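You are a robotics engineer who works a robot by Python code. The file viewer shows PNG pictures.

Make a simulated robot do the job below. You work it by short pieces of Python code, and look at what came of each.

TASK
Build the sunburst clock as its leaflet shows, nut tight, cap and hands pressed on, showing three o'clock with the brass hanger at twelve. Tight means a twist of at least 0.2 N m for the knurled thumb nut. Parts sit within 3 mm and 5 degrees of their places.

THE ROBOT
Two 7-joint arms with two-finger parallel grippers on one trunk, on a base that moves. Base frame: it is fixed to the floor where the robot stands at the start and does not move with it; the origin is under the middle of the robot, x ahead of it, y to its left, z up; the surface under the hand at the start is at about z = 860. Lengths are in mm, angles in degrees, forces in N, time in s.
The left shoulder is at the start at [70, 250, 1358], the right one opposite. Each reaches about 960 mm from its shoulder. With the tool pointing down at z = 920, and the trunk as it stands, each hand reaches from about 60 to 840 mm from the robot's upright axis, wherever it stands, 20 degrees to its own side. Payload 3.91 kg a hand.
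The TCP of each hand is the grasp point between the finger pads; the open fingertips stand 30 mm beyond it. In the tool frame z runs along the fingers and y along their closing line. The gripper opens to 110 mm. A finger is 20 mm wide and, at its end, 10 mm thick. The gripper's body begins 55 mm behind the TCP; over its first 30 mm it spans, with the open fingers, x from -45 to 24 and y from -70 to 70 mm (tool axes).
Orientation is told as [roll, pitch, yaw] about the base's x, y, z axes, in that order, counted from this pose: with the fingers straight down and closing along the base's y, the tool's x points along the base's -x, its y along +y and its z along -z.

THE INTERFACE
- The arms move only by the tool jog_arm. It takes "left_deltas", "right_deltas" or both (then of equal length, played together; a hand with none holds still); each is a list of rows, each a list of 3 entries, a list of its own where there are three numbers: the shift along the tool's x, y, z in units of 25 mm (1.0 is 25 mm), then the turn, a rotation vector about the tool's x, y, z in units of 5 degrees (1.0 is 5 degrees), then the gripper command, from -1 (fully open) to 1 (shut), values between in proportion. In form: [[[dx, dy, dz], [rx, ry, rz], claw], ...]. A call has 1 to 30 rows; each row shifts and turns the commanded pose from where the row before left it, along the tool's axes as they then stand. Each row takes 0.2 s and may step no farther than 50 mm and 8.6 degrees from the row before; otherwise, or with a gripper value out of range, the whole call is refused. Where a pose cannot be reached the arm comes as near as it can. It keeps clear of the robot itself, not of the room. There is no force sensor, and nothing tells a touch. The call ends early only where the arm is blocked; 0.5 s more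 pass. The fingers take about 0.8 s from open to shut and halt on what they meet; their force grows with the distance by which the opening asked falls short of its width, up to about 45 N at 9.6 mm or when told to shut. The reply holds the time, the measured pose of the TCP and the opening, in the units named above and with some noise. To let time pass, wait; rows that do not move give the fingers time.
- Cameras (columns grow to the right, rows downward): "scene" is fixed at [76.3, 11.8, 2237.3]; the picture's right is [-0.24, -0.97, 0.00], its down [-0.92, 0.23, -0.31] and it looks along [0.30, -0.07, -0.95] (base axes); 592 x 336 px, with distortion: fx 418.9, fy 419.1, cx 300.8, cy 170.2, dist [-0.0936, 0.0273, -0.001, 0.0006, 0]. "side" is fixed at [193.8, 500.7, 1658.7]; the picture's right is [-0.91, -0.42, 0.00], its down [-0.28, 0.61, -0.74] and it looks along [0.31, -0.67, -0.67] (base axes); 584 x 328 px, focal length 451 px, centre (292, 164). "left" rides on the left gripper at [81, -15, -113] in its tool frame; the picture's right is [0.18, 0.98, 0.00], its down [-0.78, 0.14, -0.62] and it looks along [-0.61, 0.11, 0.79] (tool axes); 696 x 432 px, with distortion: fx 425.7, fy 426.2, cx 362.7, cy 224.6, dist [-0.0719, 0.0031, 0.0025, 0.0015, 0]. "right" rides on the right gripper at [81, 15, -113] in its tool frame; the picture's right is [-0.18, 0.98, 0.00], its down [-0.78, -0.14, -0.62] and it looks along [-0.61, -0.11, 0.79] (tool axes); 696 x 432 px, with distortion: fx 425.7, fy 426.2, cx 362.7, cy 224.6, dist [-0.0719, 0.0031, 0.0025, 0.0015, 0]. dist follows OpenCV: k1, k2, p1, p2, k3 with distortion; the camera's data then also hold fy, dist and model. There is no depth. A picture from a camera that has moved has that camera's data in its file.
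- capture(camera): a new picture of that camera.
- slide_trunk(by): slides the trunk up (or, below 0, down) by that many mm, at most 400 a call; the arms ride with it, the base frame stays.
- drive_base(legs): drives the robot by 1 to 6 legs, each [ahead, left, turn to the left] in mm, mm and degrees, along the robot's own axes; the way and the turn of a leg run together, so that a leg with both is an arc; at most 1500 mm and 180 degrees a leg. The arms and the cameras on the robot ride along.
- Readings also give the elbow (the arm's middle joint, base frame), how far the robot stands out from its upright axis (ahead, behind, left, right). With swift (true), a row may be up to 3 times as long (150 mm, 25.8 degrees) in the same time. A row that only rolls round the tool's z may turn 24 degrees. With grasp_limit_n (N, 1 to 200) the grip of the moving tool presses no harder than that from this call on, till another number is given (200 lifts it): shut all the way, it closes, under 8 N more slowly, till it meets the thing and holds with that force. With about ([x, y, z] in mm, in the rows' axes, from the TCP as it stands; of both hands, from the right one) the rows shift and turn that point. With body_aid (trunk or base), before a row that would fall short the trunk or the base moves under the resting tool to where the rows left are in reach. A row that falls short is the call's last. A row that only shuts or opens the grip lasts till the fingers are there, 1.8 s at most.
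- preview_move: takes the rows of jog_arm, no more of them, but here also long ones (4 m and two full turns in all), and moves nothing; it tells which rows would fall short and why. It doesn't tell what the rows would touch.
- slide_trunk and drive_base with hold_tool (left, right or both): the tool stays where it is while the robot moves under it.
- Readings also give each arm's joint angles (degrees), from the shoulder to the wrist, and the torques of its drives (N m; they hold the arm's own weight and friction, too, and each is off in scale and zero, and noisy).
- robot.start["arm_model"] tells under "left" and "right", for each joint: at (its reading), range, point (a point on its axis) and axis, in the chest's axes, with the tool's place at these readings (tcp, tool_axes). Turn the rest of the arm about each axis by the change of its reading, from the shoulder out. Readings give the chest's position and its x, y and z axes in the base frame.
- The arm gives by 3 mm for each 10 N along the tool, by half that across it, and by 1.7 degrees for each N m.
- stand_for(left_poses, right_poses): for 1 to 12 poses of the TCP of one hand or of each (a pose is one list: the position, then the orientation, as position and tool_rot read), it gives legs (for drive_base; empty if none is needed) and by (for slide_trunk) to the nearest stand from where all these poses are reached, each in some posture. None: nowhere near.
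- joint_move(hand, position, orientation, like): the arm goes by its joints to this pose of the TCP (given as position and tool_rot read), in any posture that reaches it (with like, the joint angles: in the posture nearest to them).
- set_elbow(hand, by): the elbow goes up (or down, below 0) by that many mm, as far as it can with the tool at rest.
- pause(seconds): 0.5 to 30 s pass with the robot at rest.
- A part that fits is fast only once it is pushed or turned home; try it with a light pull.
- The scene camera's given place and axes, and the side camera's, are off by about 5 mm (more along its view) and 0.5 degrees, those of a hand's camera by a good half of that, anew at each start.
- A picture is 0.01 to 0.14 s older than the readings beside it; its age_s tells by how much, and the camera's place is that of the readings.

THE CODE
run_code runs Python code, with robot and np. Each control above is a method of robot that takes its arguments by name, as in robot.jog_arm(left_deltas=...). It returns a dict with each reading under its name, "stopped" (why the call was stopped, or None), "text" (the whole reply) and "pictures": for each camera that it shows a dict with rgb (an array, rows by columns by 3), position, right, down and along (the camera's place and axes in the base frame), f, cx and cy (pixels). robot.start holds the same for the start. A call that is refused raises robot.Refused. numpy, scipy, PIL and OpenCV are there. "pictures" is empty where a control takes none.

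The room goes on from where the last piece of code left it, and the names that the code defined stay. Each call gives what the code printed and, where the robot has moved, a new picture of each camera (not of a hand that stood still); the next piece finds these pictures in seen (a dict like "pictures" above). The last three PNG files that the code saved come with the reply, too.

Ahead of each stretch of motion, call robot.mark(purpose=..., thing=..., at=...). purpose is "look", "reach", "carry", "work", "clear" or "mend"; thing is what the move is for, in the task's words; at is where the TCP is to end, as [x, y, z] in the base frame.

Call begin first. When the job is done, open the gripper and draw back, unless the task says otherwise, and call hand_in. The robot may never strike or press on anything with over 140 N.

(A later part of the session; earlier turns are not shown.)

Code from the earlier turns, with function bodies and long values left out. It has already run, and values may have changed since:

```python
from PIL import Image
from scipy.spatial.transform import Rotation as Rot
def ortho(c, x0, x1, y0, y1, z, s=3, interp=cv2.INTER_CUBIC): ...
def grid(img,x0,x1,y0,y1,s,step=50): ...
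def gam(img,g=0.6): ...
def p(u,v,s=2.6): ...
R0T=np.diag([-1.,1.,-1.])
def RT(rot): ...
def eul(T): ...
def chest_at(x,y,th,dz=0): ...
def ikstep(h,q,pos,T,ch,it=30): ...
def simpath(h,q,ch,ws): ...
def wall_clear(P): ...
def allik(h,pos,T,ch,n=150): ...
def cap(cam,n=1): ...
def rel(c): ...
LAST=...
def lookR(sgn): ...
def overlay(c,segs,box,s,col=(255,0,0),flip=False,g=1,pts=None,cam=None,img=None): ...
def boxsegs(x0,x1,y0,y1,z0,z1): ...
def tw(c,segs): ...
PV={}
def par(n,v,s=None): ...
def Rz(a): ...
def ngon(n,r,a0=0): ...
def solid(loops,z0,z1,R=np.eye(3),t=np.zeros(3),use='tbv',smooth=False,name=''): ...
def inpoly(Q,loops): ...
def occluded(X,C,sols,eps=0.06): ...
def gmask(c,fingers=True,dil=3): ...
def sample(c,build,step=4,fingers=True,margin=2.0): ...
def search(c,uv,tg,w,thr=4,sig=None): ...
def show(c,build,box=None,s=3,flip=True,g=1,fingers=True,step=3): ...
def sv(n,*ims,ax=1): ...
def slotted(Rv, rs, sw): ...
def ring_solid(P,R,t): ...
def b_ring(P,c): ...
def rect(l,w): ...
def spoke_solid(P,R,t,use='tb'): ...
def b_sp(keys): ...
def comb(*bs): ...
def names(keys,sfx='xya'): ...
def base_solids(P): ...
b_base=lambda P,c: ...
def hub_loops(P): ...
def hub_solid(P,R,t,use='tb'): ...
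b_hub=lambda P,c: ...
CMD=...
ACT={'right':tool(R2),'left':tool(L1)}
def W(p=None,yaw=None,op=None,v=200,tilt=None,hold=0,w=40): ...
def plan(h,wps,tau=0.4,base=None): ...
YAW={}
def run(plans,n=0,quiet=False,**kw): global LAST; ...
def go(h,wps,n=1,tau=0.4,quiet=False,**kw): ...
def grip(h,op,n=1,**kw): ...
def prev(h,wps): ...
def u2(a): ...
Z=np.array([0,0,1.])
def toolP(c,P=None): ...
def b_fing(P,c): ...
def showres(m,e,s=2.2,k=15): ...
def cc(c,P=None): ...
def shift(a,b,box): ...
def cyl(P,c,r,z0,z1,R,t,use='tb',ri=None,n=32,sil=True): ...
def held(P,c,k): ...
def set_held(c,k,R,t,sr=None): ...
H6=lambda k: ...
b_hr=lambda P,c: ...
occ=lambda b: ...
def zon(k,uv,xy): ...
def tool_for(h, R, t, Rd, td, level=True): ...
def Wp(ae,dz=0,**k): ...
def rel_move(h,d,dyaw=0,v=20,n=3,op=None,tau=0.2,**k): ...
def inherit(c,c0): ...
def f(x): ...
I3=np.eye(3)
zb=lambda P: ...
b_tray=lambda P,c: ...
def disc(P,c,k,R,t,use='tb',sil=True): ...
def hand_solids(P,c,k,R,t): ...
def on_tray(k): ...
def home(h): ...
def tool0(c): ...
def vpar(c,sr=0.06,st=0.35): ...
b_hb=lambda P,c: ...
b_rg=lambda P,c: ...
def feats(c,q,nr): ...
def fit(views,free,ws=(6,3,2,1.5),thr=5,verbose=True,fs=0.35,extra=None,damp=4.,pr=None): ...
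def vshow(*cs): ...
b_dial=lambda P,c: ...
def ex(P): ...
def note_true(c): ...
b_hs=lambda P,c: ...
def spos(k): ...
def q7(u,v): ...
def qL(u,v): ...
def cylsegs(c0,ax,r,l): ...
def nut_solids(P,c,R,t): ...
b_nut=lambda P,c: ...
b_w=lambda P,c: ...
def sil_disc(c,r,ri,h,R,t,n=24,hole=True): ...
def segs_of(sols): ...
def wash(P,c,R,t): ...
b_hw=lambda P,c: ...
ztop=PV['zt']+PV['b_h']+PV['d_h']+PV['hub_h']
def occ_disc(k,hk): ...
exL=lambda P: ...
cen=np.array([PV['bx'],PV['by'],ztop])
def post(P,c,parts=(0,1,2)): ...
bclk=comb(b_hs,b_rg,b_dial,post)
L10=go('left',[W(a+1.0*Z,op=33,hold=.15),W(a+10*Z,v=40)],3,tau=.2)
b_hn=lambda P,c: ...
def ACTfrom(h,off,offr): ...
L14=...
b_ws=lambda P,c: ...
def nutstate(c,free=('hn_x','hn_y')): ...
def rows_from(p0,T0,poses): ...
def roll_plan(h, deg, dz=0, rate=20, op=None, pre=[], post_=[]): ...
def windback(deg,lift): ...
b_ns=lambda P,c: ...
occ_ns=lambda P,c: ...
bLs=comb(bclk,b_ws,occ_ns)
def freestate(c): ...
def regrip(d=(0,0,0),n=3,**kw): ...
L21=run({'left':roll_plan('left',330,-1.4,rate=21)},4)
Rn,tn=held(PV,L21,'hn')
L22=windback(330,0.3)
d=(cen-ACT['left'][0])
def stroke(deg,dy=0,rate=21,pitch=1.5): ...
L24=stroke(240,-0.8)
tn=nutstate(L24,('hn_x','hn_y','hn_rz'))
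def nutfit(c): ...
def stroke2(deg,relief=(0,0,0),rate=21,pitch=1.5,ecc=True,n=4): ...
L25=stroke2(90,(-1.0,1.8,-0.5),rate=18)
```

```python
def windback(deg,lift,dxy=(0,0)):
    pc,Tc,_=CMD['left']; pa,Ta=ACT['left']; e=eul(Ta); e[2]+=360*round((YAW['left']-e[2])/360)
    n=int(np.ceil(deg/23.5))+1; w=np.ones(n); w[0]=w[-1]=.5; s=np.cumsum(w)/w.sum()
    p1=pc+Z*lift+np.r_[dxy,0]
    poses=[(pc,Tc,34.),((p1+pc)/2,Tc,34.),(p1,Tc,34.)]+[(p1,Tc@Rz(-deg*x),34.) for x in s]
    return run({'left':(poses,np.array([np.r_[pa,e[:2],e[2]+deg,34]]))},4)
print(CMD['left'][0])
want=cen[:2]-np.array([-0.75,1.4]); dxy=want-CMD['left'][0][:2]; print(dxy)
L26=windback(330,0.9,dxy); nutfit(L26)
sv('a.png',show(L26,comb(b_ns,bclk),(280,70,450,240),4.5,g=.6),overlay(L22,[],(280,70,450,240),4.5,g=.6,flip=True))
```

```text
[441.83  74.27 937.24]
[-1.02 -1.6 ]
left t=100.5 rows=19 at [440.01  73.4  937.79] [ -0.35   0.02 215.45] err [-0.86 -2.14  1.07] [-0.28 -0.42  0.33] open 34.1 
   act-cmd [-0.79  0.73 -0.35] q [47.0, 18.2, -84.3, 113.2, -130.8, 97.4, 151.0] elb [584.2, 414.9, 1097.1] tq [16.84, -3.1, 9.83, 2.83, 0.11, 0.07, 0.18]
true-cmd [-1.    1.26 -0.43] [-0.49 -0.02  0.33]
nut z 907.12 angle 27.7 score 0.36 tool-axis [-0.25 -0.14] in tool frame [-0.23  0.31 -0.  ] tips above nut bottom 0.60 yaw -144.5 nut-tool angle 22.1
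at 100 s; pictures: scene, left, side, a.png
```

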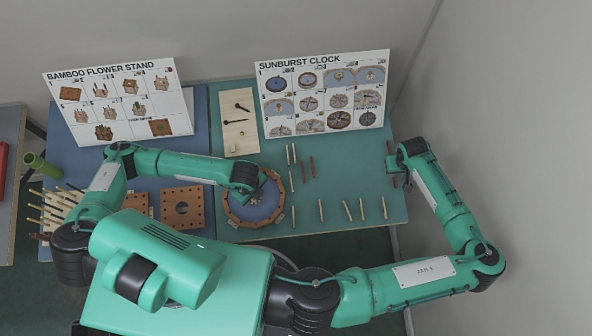

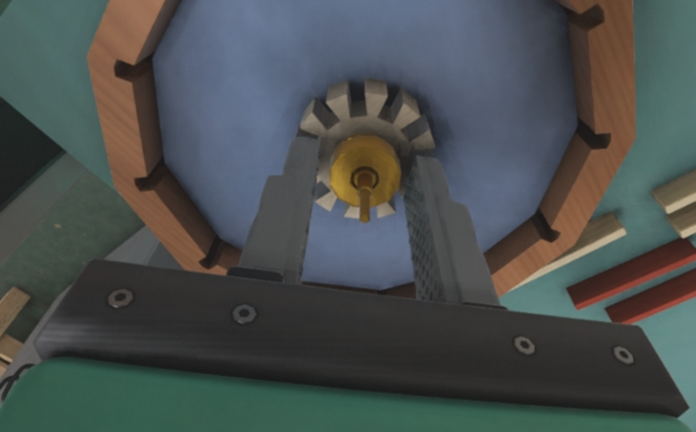

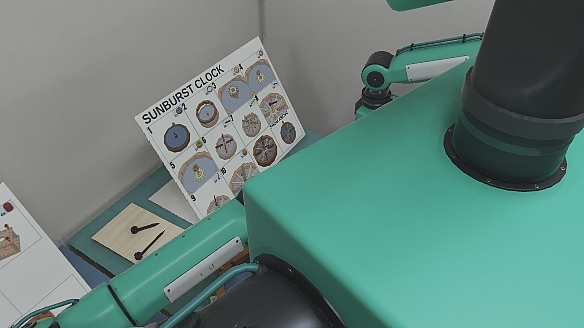

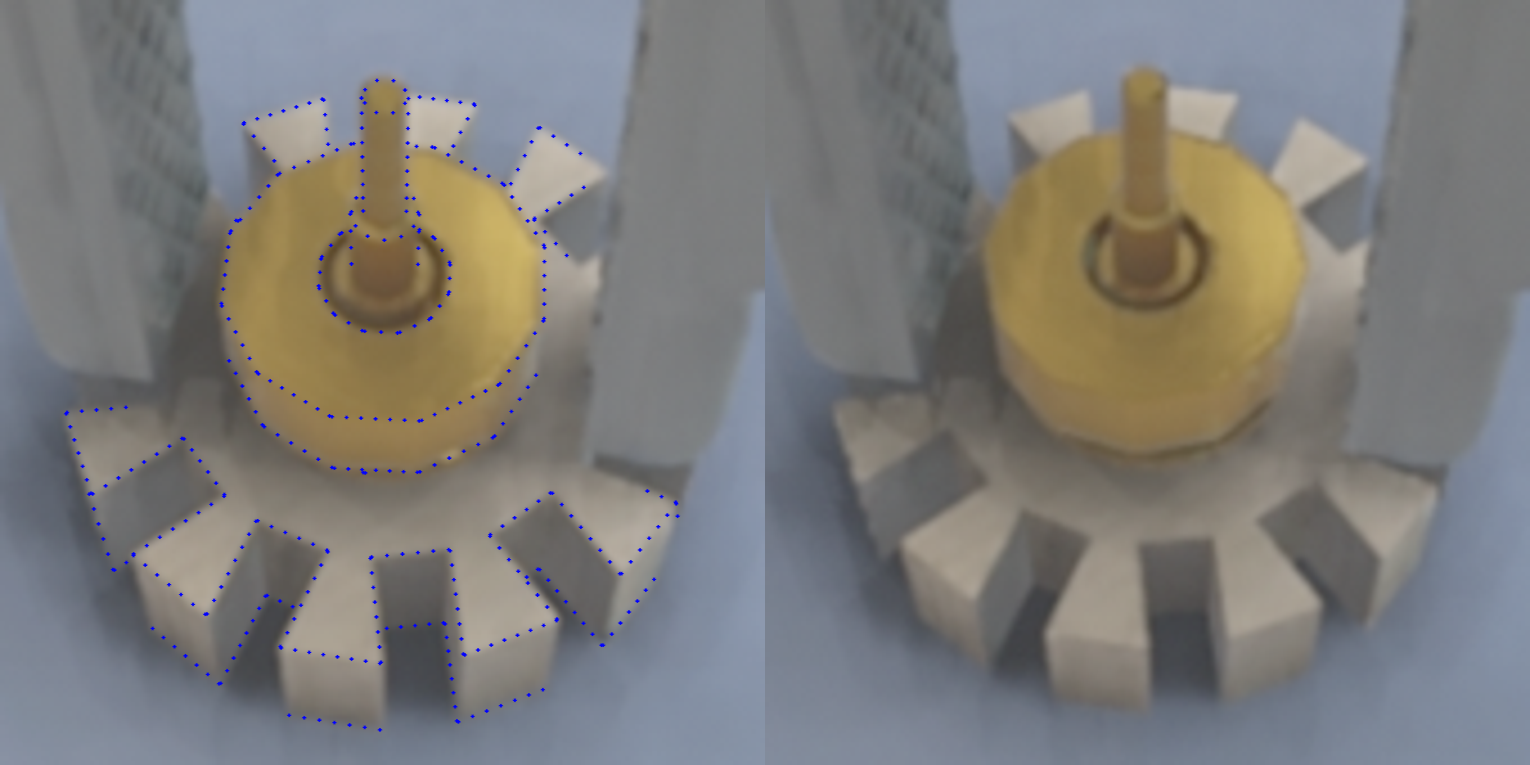

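```python
pc,Tc,_=CMD['left']; pa,Ta=ACT['left']; e=eul(Ta); e[2]+=360*round((YAW['left']-e[2])/360)
L27=run({'left':([(pc,Tc,0.)],np.array([np.r_[pa,e,0]]))},2,grasp_limit_n=30); nutfit(L27)
L28=stroke2(150,(0,0,0),rate=18); nutfit(L28)
```

```text
left t=101.3 rows=1 at [438.62  73.82 939.08] [ -0.01   0.15 215.23] err [-1.19 -0.11  1.36] [ 0.45  0.06 -0.3 ] open 25.7 
   act-cmd [-2.19  1.15  0.93] q [47.1, 18.2, -84.5, 113.4, -131.1, 97.4, 150.9] elb [584.2, 414.9, 1097.1] tq [14.83, -3.2, 9.49, 2.2, 0.16, -0.19, 0.26]
true-cmd [-1.07  1.07  0.07] [-0.17  0.15  0.08]
nut z 907.01 angle 25.6 score 0.29 tool-axis [-0.32 -0.33] in tool frame [-0.3  0.  -0. ] tips above nut bottom 1.20 yaw -144.7 nut-tool angle 20.3
left t=103.7 rows=10 at [439.6   74.63 937.64] [ 0.01 -0.2  64.75] err [-0.14  0.89  0.05] [ 0.15 -0.46 -0.53] open 25.7 
   act-cmd [-1.64  1.18  0.12] q [71.3, 15.4, -109.3, 113.3, -117.0, 76.4, 14.5] elb [649.4, 364.3, 1225.9] tq [18.07, -3.89, 10.68, 0.22, 0.21, -0.76, 0.23]
true-cmd [-1.03  0.62  0.01] [-0.03 -0.17 -0.35]
nut z 905.95 angle 12.9 score 0.47 tool-axis [0.15 0.  ] in tool frame [-0.21  0.2  -0.  ] tips above nut bottom 1.58 yaw 64.9 nut-tool angle 8.0
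at 104 s; pictures: scene, left, side
```

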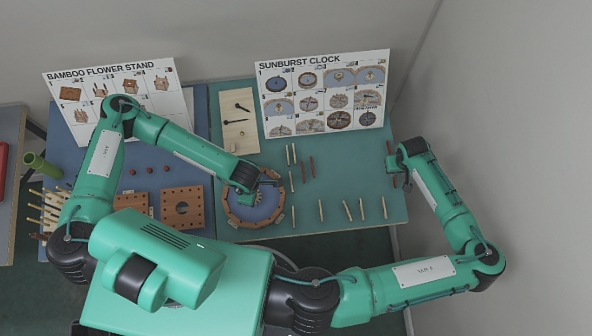

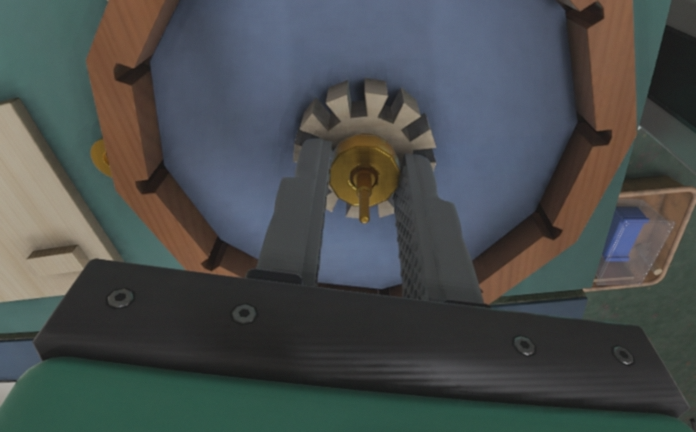

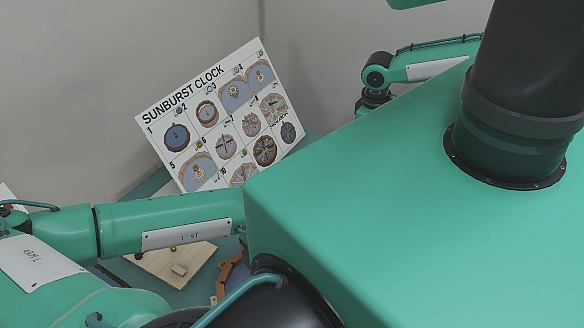

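```python
c=cap('left',8); L28['rgbf']=(L28['rgbf']*4+c['rgbf']*8)/12; L28['rgb']=L28['rgbf'].astype(np.uint8); L28.pop('_sp',None)
def topview(c,z,s=18,r=20):
    im=ortho(cc(c),cen[0]-r,cen[0]+r,cen[1]-r,cen[1]+r,z,s).astype(float); lo_,hi_=np.percentile(im,[1,99.5]); return np.clip((im-lo_)/(hi_-lo_),0,1).__pow__(.8).__mul__(255).astype(np.uint8)
sv('a.png',topview(L27,915.8),topview(L28,915.2))
sv('b.png',overlay(L28,[],(300,100,430,235),6,g=.6,flip=True),overlay(L27,[],(300,100,430,235),6,g=.6,flip=True))
```

```text
at 104 s; pictures: a.png, b.png
```

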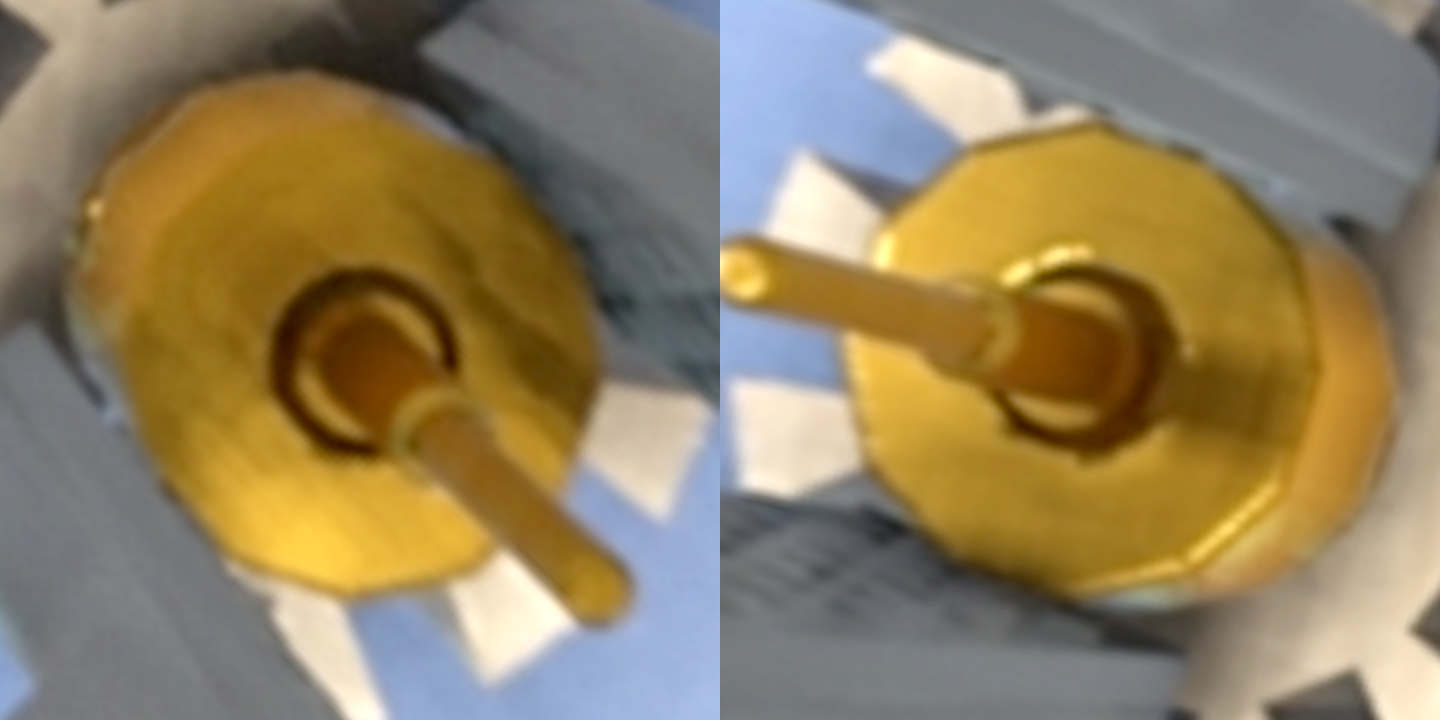

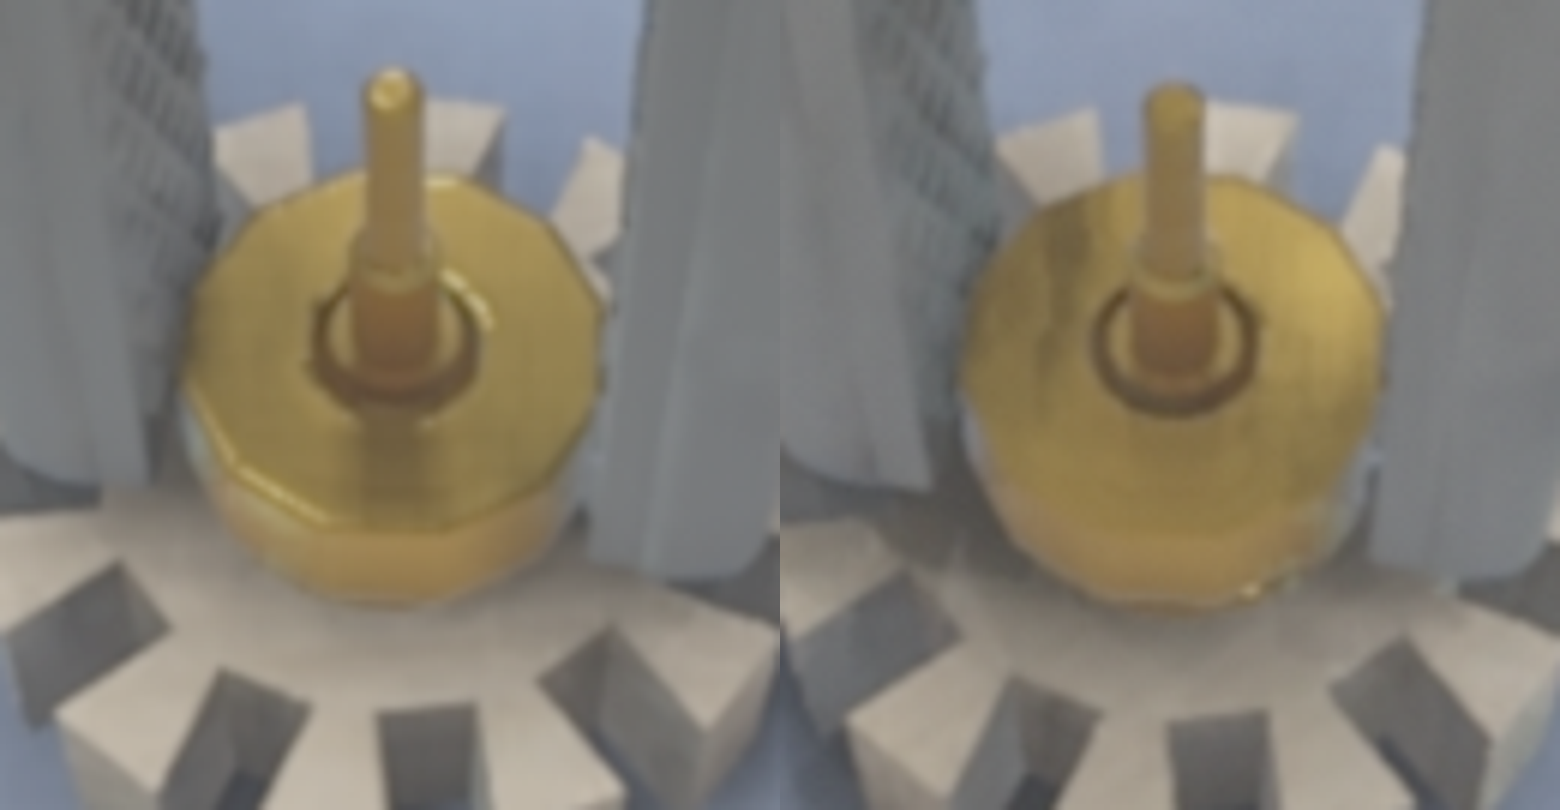

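```python
def nutang(c):
    # angle of the 12-gon from its top outline
    a,T=toolP(c); best=[]
    for a_ in range(0,30,5):
        par('hn_rz',a_); PV['hn_rx']=PV['hn_ry']=0; x0,y0=PV['hn_x'],PV['hn_y']
        M,es=fit([(c,b_hn,dict(step=2))],['hn_x','hn_y','hn_rz'],ws=(3,2,1.5),verbose=False); best.append((np.mean(np.minimum(np.abs(es[0]),1)),PV['hn_x'],PV['hn_y'],PV['hn_rz']%30)); PV['hn_x'],PV['hn_y']=x0,y0
    b=min(best); PV['hn_x'],PV['hn_y'],PV['hn_rz']=b[1:]; print('  in hand: score %.2f x %.2f y %.2f angle %.1f'%b,' tcp z %.2f'%a[2]); return b
def clk(c):
    fit([(c,bLs,dict(step=3))],vpar(c),ws=(4,2,1.5),verbose=False); note_true(c)
PV['hn_x']=PV['hn_y']=0; PV['hn_z']=-31.5; PV['ns_z']=906.2
nutang(L27); b0=nutang(L28)
NS=[]
for i in range(4):
    c=stroke2(45,rate=12,ecc=False); NS.append(c); clk(c); b=nutang(c); tq=LAST['left_joint torques'][6]
    slip=(b[3]-b0[3]+15)%30-15; b0=b
    if abs(tq-0.24)>0.12 or abs(slip)>5: print('change',tq,slip); break
```

```text
in hand: score 0.30 x -0.16 y 0.04 angle 20.7  tcp z 938.21
  in hand: score 0.39 x -0.03 y -0.00 angle 24.4  tcp z 937.53
left t=105.0 rows=5 at [439.72  74.16 937.14] [ 0.05  0.1  19.99] err [-0.49  0.09 -0.2 ] [0.16 0.34 0.13] open 25.7 
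   act-cmd [-1.52  0.71 -0.18] q [77.8, 12.9, -115.9, 113.4, -113.8, 69.6, -27.1] elb [655.9, 340.2, 1264.9] tq [18.77, -2.01, 10.25, 0.1, 0.24, -0.26, 0.2]
true-cmd [-0.87  0.49 -0.09] [ 0.02  0.16 -0.09]
  in hand: score 0.33 x 0.04 y 0.14 angle 24.1  tcp z 937.24
left t=106.4 rows=5 at [439.59  73.65 937.29] [  0.31   0.09 -24.89] err [-0.78 -0.29  0.24] [ 0.29  0.04 -0.  ] open 25.6 
   act-cmd [-1.66  0.2   0.15] q [82.8, 10.0, -121.0, 113.3, -111.2, 64.3, -69.4] elb [658.2, 320.8, 1298.5] tq [18.83, -2.98, 11.11, 0.98, 0.6, -0.86, 0.22]
true-cmd [-1.03  0.21 -0.11] [0.2  0.18 0.07]
  in hand: score 0.26 x 0.12 y 0.16 angle 23.5  tcp z 937.03
left t=107.7 rows=5 at [439.61  73.32 936.88] [  0.07   0.52 -69.94] err [-0.6  -0.34  0.04] [-0.21  0.42 -0.21] open 25.6 
   act-cmd [-1.63 -0.13 -0.07] q [87.6, 6.7, -126.3, 113.0, -108.5, 58.1, -112.2] elb [655.0, 296.0, 1330.5] tq [20.02, -2.06, 10.29, -1.27, 0.46, -0.17, 0.2]
true-cmd [-1.05  0.09 -0.08] [-0.04  0.58  0.  ]
  in hand: score 0.47 x 0.10 y 0.09 angle 15.1  tcp z 936.88
change 0.2 -8.402319837908651
at 108 s; pictures: scene, left, side
```

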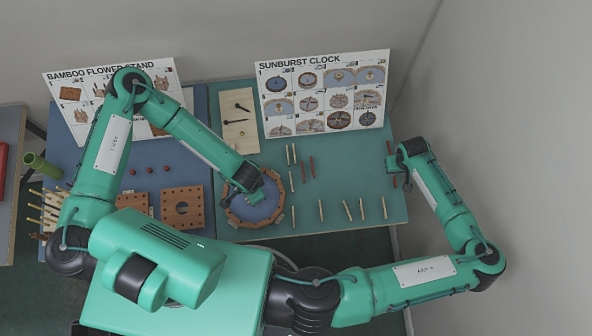

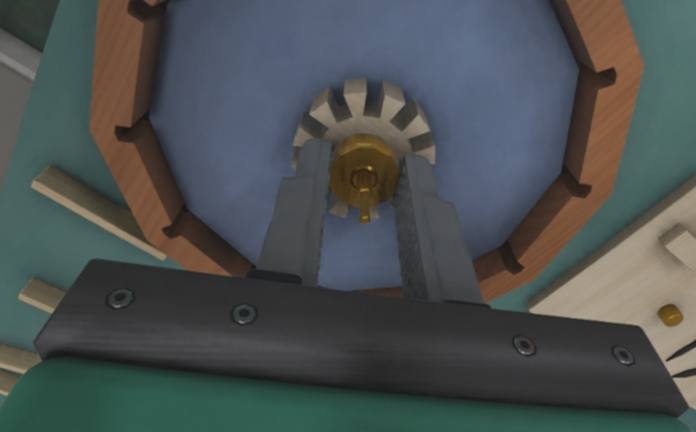

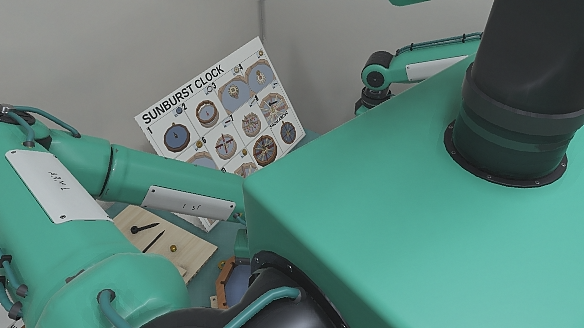

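```python
def crop(c,box=(315,125,415,230),s=5):
    im=c['rgbf'][box[1]:box[3],box[0]:box[2]]; lo_,hi_=np.percentile(im,[1,99.5]); im=(np.clip((im-lo_)/(hi_-lo_),0,1)**.8*255).astype(np.uint8)
    return np.array(Image.fromarray(im).resize((int(im.shape[1]*s),int(im.shape[0]*s)),Image.BICUBIC))[::-1,::-1]
sv('a.png',*[crop(c) for c in NS])
```

```text
at 108 s; pictures: a.png
```

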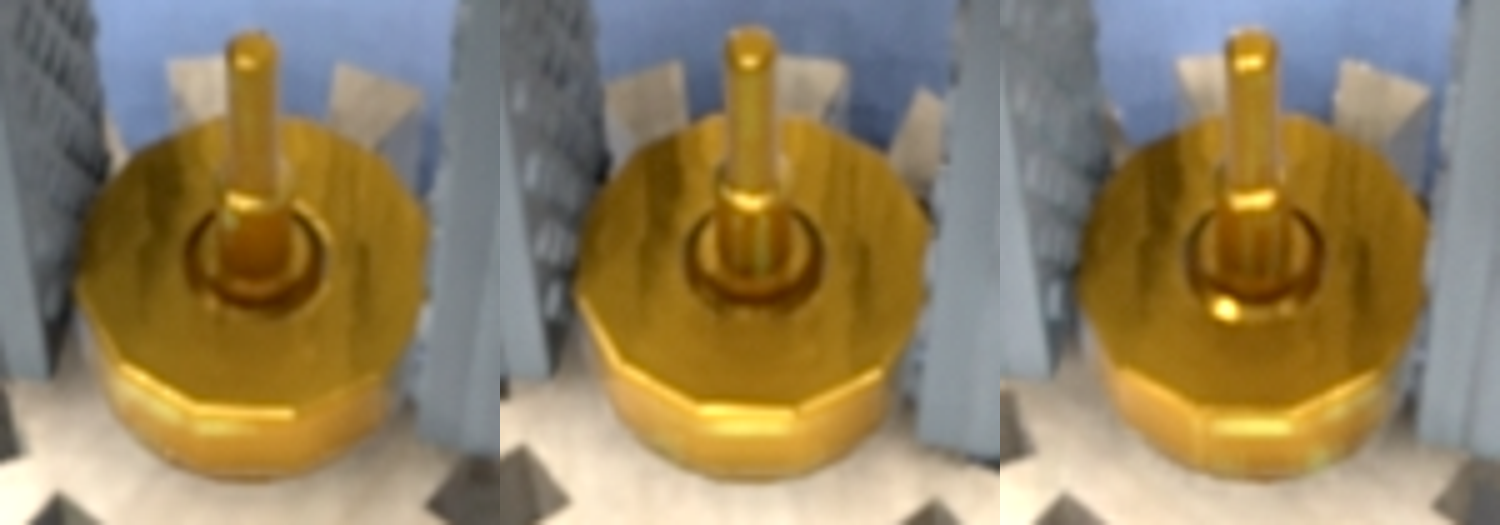

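```python
c=stroke2(45,rate=12,ecc=False); NS.append(c); clk(c)
sv('a.png',*[crop(c) for c in NS[-2:]])
```

```text
left t=109.6 rows=5 at [439.39  73.87 937.36] [  -0.1     0.11 -114.61] err [-0.81  0.33  0.67] [-0.16 -0.48  0.18] open 25.6 
   act-cmd [-1.86  0.42  0.59] q [92.2, 3.2, -131.2, 113.2, -106.7, 51.8, -154.3] elb [644.5, 279.5, 1360.2] tq [22.02, -0.36, 11.72, -1.6, 0.2, -0.03, 0.22]
true-cmd [-1.16  0.35 -0.03] [-0.24  0.08  0.19]
at 110 s; pictures: scene, left, side, a.png
```

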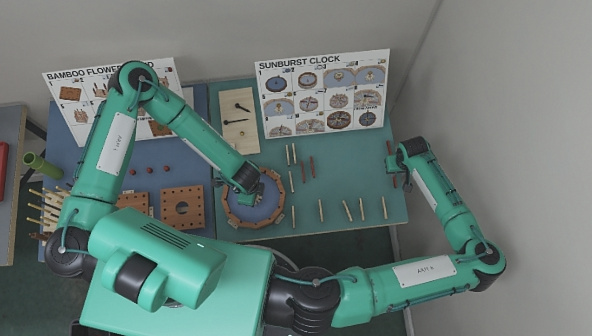

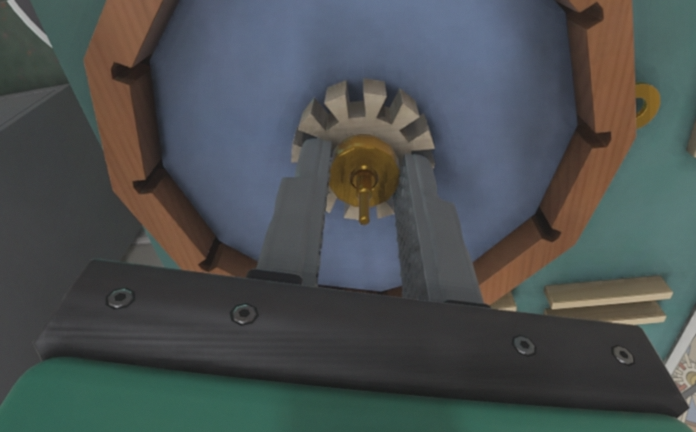

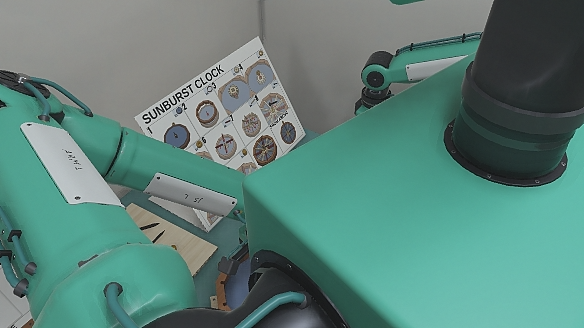

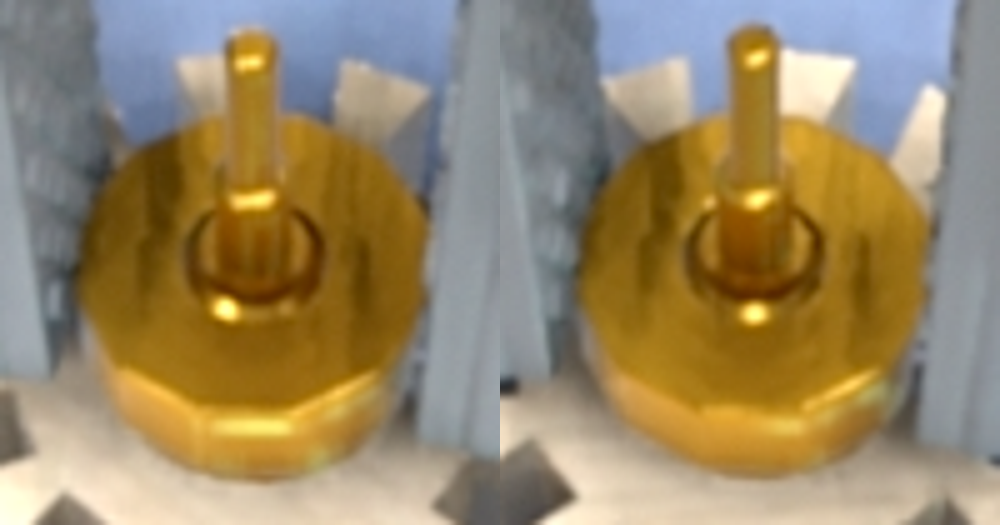

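```python
par('nq_x',PV['bx']);par('nq_y',PV['by']);par('nq_z',905.8);par('nq_a',23.5);par('nq_p',1.5)
def b_nq(deg):
    def f(P,c):
        a,T=toolP(c,P); R=Rz(eul(T)[2]+P['nq_a']); t=np.array([P['nq_x'],P['nq_y'],P['nq_z']+deg/360*P['nq_p']])
        return nut_solids(P,c,R,t)[:1]+occ(post)(P,c)
    return f
vs=[(L27,330),(L28,180),(NS[0],135),(NS[1],90),(NS[2],45),(NS[3],0)]
fit([(c,b_nq(d_),dict(step=2)) for c,d_ in vs],['nq_x','nq_y','nq_z','nq_a','n_h','n_R'],ws=(3,2,1.5))
print('top',PV['nq_z']+PV['n_h'],'hub top',ztop)
fit([(L10,comb(bclk,b_ws),dict(step=3))],vpar(L10),ws=(4,2,1.5),verbose=False)
b_w2=lambda P,c:wash(P,c,I3,[P['ws_x'],P['ws_y'],ztop+0.01])+occ(post)(P,c)
fit([(L10,b_w2),(L14,comb(b_w2,occ_disc('n','hn')))],['ws_x','ws_y','w_h'],ws=(2,1.5))
sv('a.png',show(NS[3],b_nq(0),(315,125,415,230),7,g=.6),show(NS[1],b_nq(90),(315,125,415,230),7,g=.6))
```

```text
views n/mad: [(74, 0.49), (77, 0.66), (69, 0.16), (78, 0.17), (77, 0.27), (80, 0.27)]
nq_x=440.02(0.05)  nq_y=73.95(0.05)  nq_z=904.23(0.15)  nq_a=22.31(0.97)  n_h=10.54(0.17)  n_R=13.37(0.04)
top 914.7750284186191 hub top 903.5009052497627
views n/mad: [(50, 0.13), (13, 0.41)]
ws_x=439.72(0.13)  ws_y=74.25(0.09)  w_h=1.57(0.37)
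at 110 s; pictures: a.png
```

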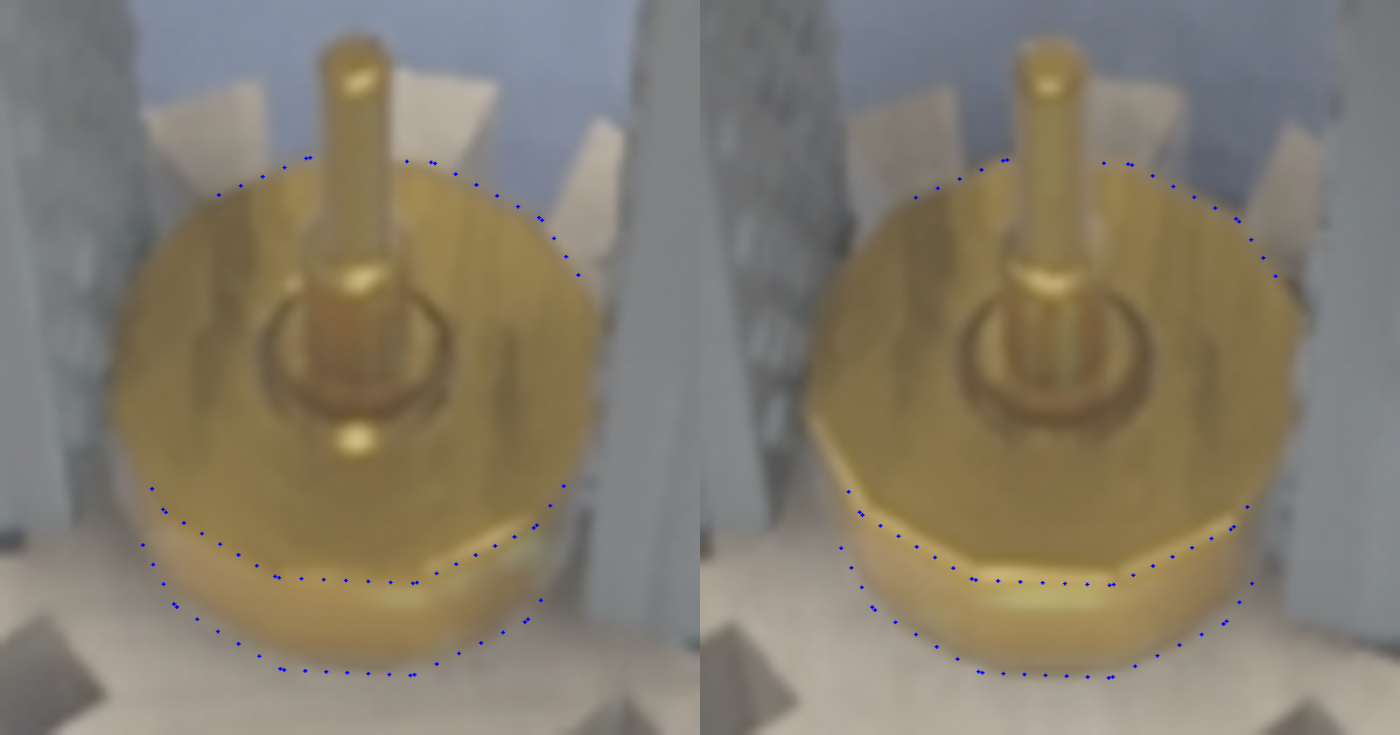

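```python
PV['n_h']=9.06;PV['n_R']=13.5;PV['w_h']=1.7;PV['ns_z']=905.8
L29=windback(270,0.0,(-0.1,-0.1)); clk(L29)
pc,Tc,_=CMD['left']; pa,Ta=ACT['left']; e=eul(Ta); e[2]+=360*round((YAW['left']-e[2])/360)
L30=run({'left':([(pc,Tc,0.)],np.array([np.r_[pa,e,0]]))},3,grasp_limit_n=30); clk(L30)
NS2=[L30]
def stepturn(deg=45,rate=12):
    c=stroke2(deg,rate=rate,ecc=False,n=3); NS2.append(c); clk(c); return LAST['left_joint torques'][6]
for i in range(2):
    tq=stepturn()
    if abs(tq-0.23)>0.12: break
sv('a.png',*[crop(c) for c in NS2[-3:]])
```

```text
left t=114.1 rows=16 at [439.91  73.77 937.62] [ -0.18  -0.17 155.37] err [-0.17 -0.03  0.89] [-0.02 -0.33 -0.02] open 33.9 
   act-cmd [-1.23  0.42  0.85] q [57.9, 18.3, -95.8, 113.2, -124.3, 88.3, 97.8] elb [621.4, 395.8, 1152.9] tq [17.74, -2.98, 10.59, 1.3, 0.0, -0.07, 0.2]
true-cmd [-0.59  0.61 -0.1 ] [-0.26 -0.21  0.26]
left t=115.0 rows=1 at [440.18  73.9  937.4 ] [ -0.24  -0.24 155.34] err [-0.37 -0.06  0.73] [ 0.09 -0.11 -0.12] open 25.5 
   act-cmd [-0.96  0.55  0.63] q [58.0, 18.2, -95.7, 113.2, -124.1, 88.4, 97.7] elb [621.4, 395.8, 1152.9] tq [19.19, -2.11, 11.68, 0.86, -0.24, -0.15, 0.23]
true-cmd [-0.84  0.53  0.16] [-0.29 -0.29  0.24]
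left t=116.4 rows=5 at [439.7   73.78 937.11] [  0.12  -0.24 110.37] err [-0.61 -0.11  0.37] [ 0.48 -0.03 -0.06] open 25.6 
   act-cmd [-1.44  0.43  0.53] q [65.3, 17.2, -103.1, 113.3, -120.0, 81.8, 56.6] elb [639.5, 379.9, 1189.2] tq [19.29, -1.78, 11.74, 0.68, -0.28, -0.05, 0.26]
true-cmd [-0.83  0.48  0.12] [ 0.07 -0.22  0.25]
left t=117.7 rows=5 at [439.8   72.81 936.98] [ 0.11 -0.26 65.02] err [-0.51 -1.02  0.47] [ 0.15 -0.04 -0.44] open 25.6 
   act-cmd [-1.34 -0.54  0.59] q [71.9, 15.2, -109.9, 113.2, -116.6, 75.7, 14.9] elb [653.3, 361.8, 1231.0] tq [18.51, -2.87, 10.24, 0.02, 0.35, -0.15, 0.21]
true-cmd [-1.06  0.3   0.09] [ 0.08 -0.23 -0.1 ]
at 118 s; pictures: scene, left, side, a.png
```

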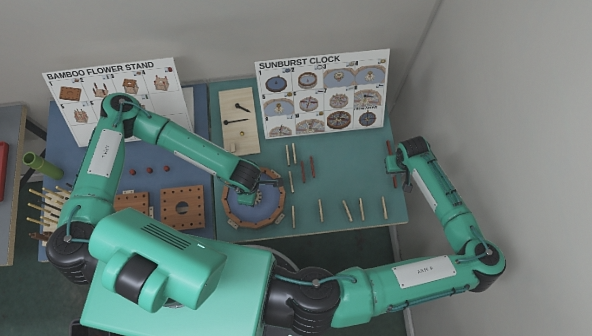

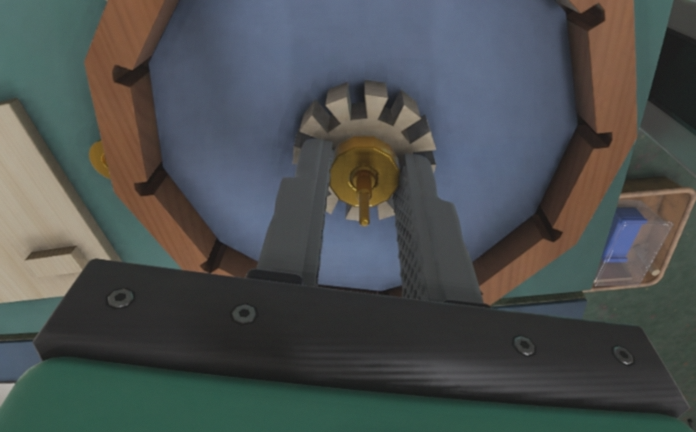

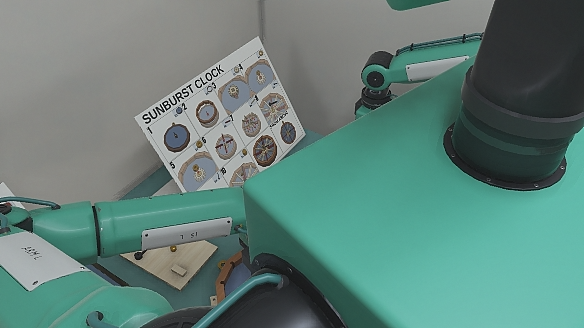

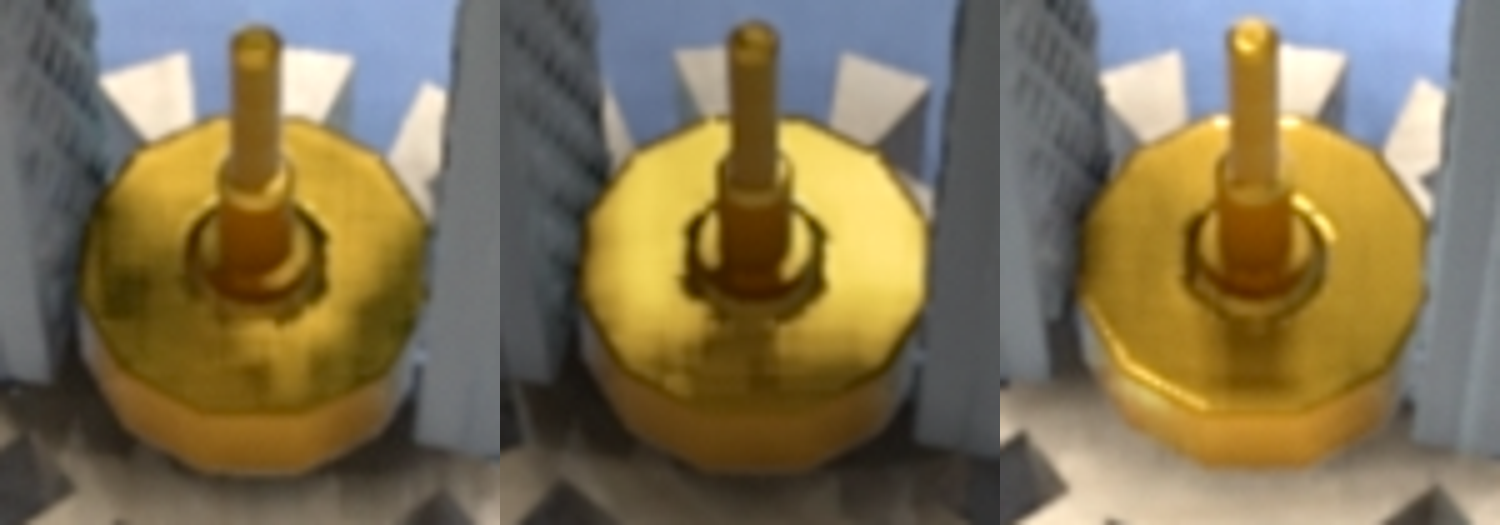

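```python
for i in range(2):
    tq=stepturn()
    if abs(tq-0.23)>0.12: break
sv('a.png',*[crop(c) for c in NS2[-3:]])
```

```text
left t=119.0 rows=5 at [440.08  73.71 936.67] [ 0.09 -0.29 20.06] err [0.   0.06 0.37] [ 0.09  0.01 -0.04] open 25.6 
   act-cmd [-1.06  0.36  0.46] q [77.9, 12.7, -116.1, 113.2, -113.8, 69.7, -26.9] elb [657.9, 342.1, 1264.9] tq [19.08, -2.79, 10.2, -0.66, 0.24, -0.17, 0.2]
true-cmd [-1.21  0.39  0.08] [ 0.06 -0.19 -0.02]
left t=120.3 rows=5 at [440.02  73.95 936.89] [  0.08   0.03 -24.12] err [0.08 0.21 0.79] [0.02 0.32 0.7 ] open 24.3 
   act-cmd [-1.13  0.6   0.87] q [83.0, 9.9, -121.6, 113.2, -111.3, 63.5, -68.5] elb [658.3, 322.9, 1299.3] tq [20.89, -2.59, 11.1, -0.53, -0.19, -0.08, -0.19]
true-cmd [-1.32  0.63 -0.16] [0.02 0.12 0.79]
at 120 s; pictures: scene, left, side, a.png
```

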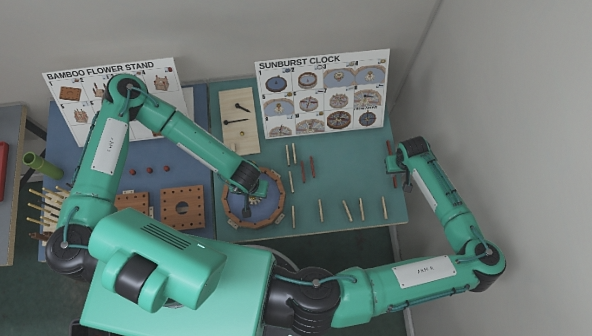

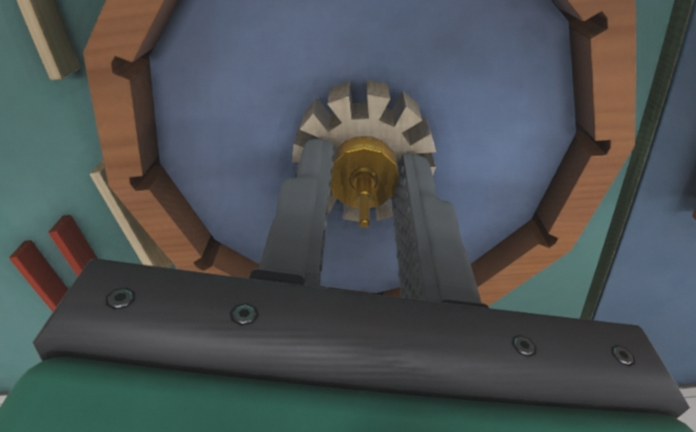

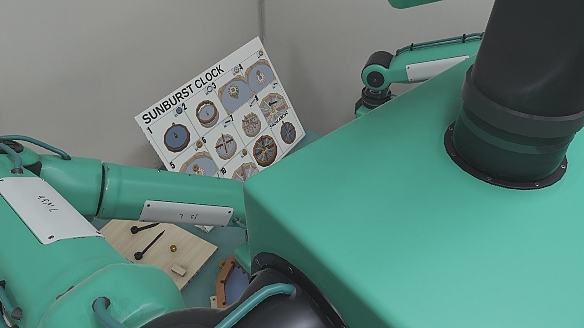

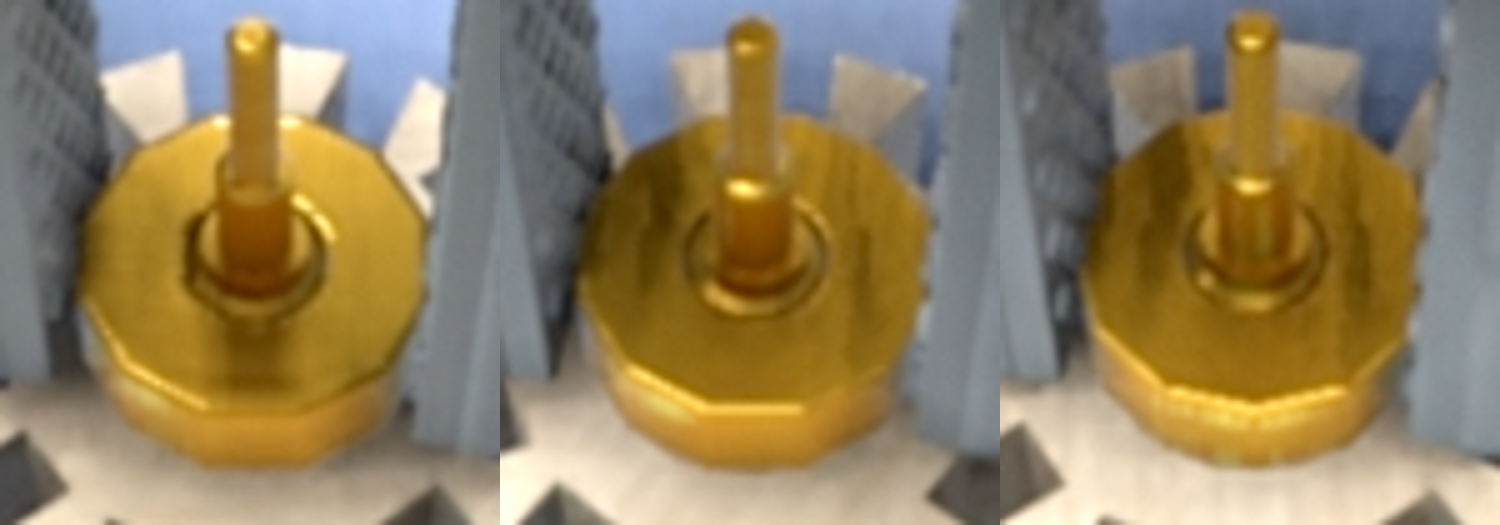

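```python
c=NS2[-1]; PV['ns_z']=905.3
fit([(c,bLs,dict(step=3))],vpar(c)+['hs_x','hs_y','hs_a','rg_x','rg_y','rg_a'],ws=(3,2,1.5))
ACTfrom('left',[-1.1,0.5,0],[0,0,0]); a=ACT['left'][0]
robot.mark(purpose='clear',thing='thumb nut',at=(a+14*Z).tolist())
L31=go('left',[W(a,op=35,hold=.25),W(a+14*Z,v=40)],4,tau=.2,grasp_limit_n=200)
hp=np.array([PV['hh_x'],PV['hh_y'],zb(PV)+31.6]); hy=PV['hh_a']+180
robot.mark(purpose='reach',thing='hour hand',at=hp.tolist())
home('left')
L32=go('left',[W([441,75,990],-20,v=130),W(hp+[-25,5,75],hy,28,v=220,tilt=(0,0)),W(hp+40*Z,v=110),W(hp+16*Z,v=60)],4)
fit([(L31,bLs,dict(step=3))],vpar(L31)+['hs_x','hs_y','hs_a','rg_x','rg_y','rg_a'],ws=(3,2,1.5))
sv('a.png',show(L31,bLs,g=.7))
```

```text
views n/mad: [(894, 0.16)]
v55_r0=0.01(0.04)  v55_r1=0.01(0.04)  v55_r2=0.03(0.06)  v55_t0=-0.35(0.12)  v55_t1=0.11(0.08)  v55_t2=-0.99(0.04)  hs_x=439.75(0.13)  hs_y=74.31(0.09)  hs_a=-9.50(0.17)  rg_x=439.98(0.12)  rg_y=74.18(0.07)  rg_a=-9.13(0.07)
left t=122.5 rows=6 at [439.5   73.57 951.11] [  0.28   0.19 -24.7 ] err [-0.54 -0.28  1.1 ] [0.2  0.26 0.1 ] open 35.0 
   act-cmd [-1.64  0.22  1.1 ] q [84.4, 10.1, -120.6, 114.5, -109.7, 64.4, -68.9] elb [658.4, 320.7, 1309.5] tq [20.36, -1.26, 10.75, -0.89, 0.08, -0.01, 0.28]
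left t=126.6 rows=17 at [790.34  59.52 915.54] [-0.1   0.19 48.43] err [ 0.51  0.71 -0.23] [-0.1   0.19  0.  ] open 28.2 
   act-cmd [-0.59  1.21 -0.23] q [78.8, 17.6, -111.0, 62.9, -88.7, 63.1, -59.4] elb [667.4, 369.6, 1271.8] tq [27.63, -1.86, 10.63, -4.11, 0.04, 0.0, 0.33]
views n/mad: [(922, 0.15)]
v56_r0=-0.04(0.04)  v56_r1=0.01(0.04)  v56_r2=0.03(0.06)  v56_t0=-0.55(0.13)  v56_t1=0.04(0.09)  v56_t2=-0.24(0.04)  hs_x=439.88(0.13)  hs_y=74.21(0.09)  hs_a=-9.50(0.14)  rg_x=440.05(0.12)  rg_y=74.19(0.07)  rg_a=-9.13(0.07)
at 127 s; pictures: scene, left, side, a.png
```

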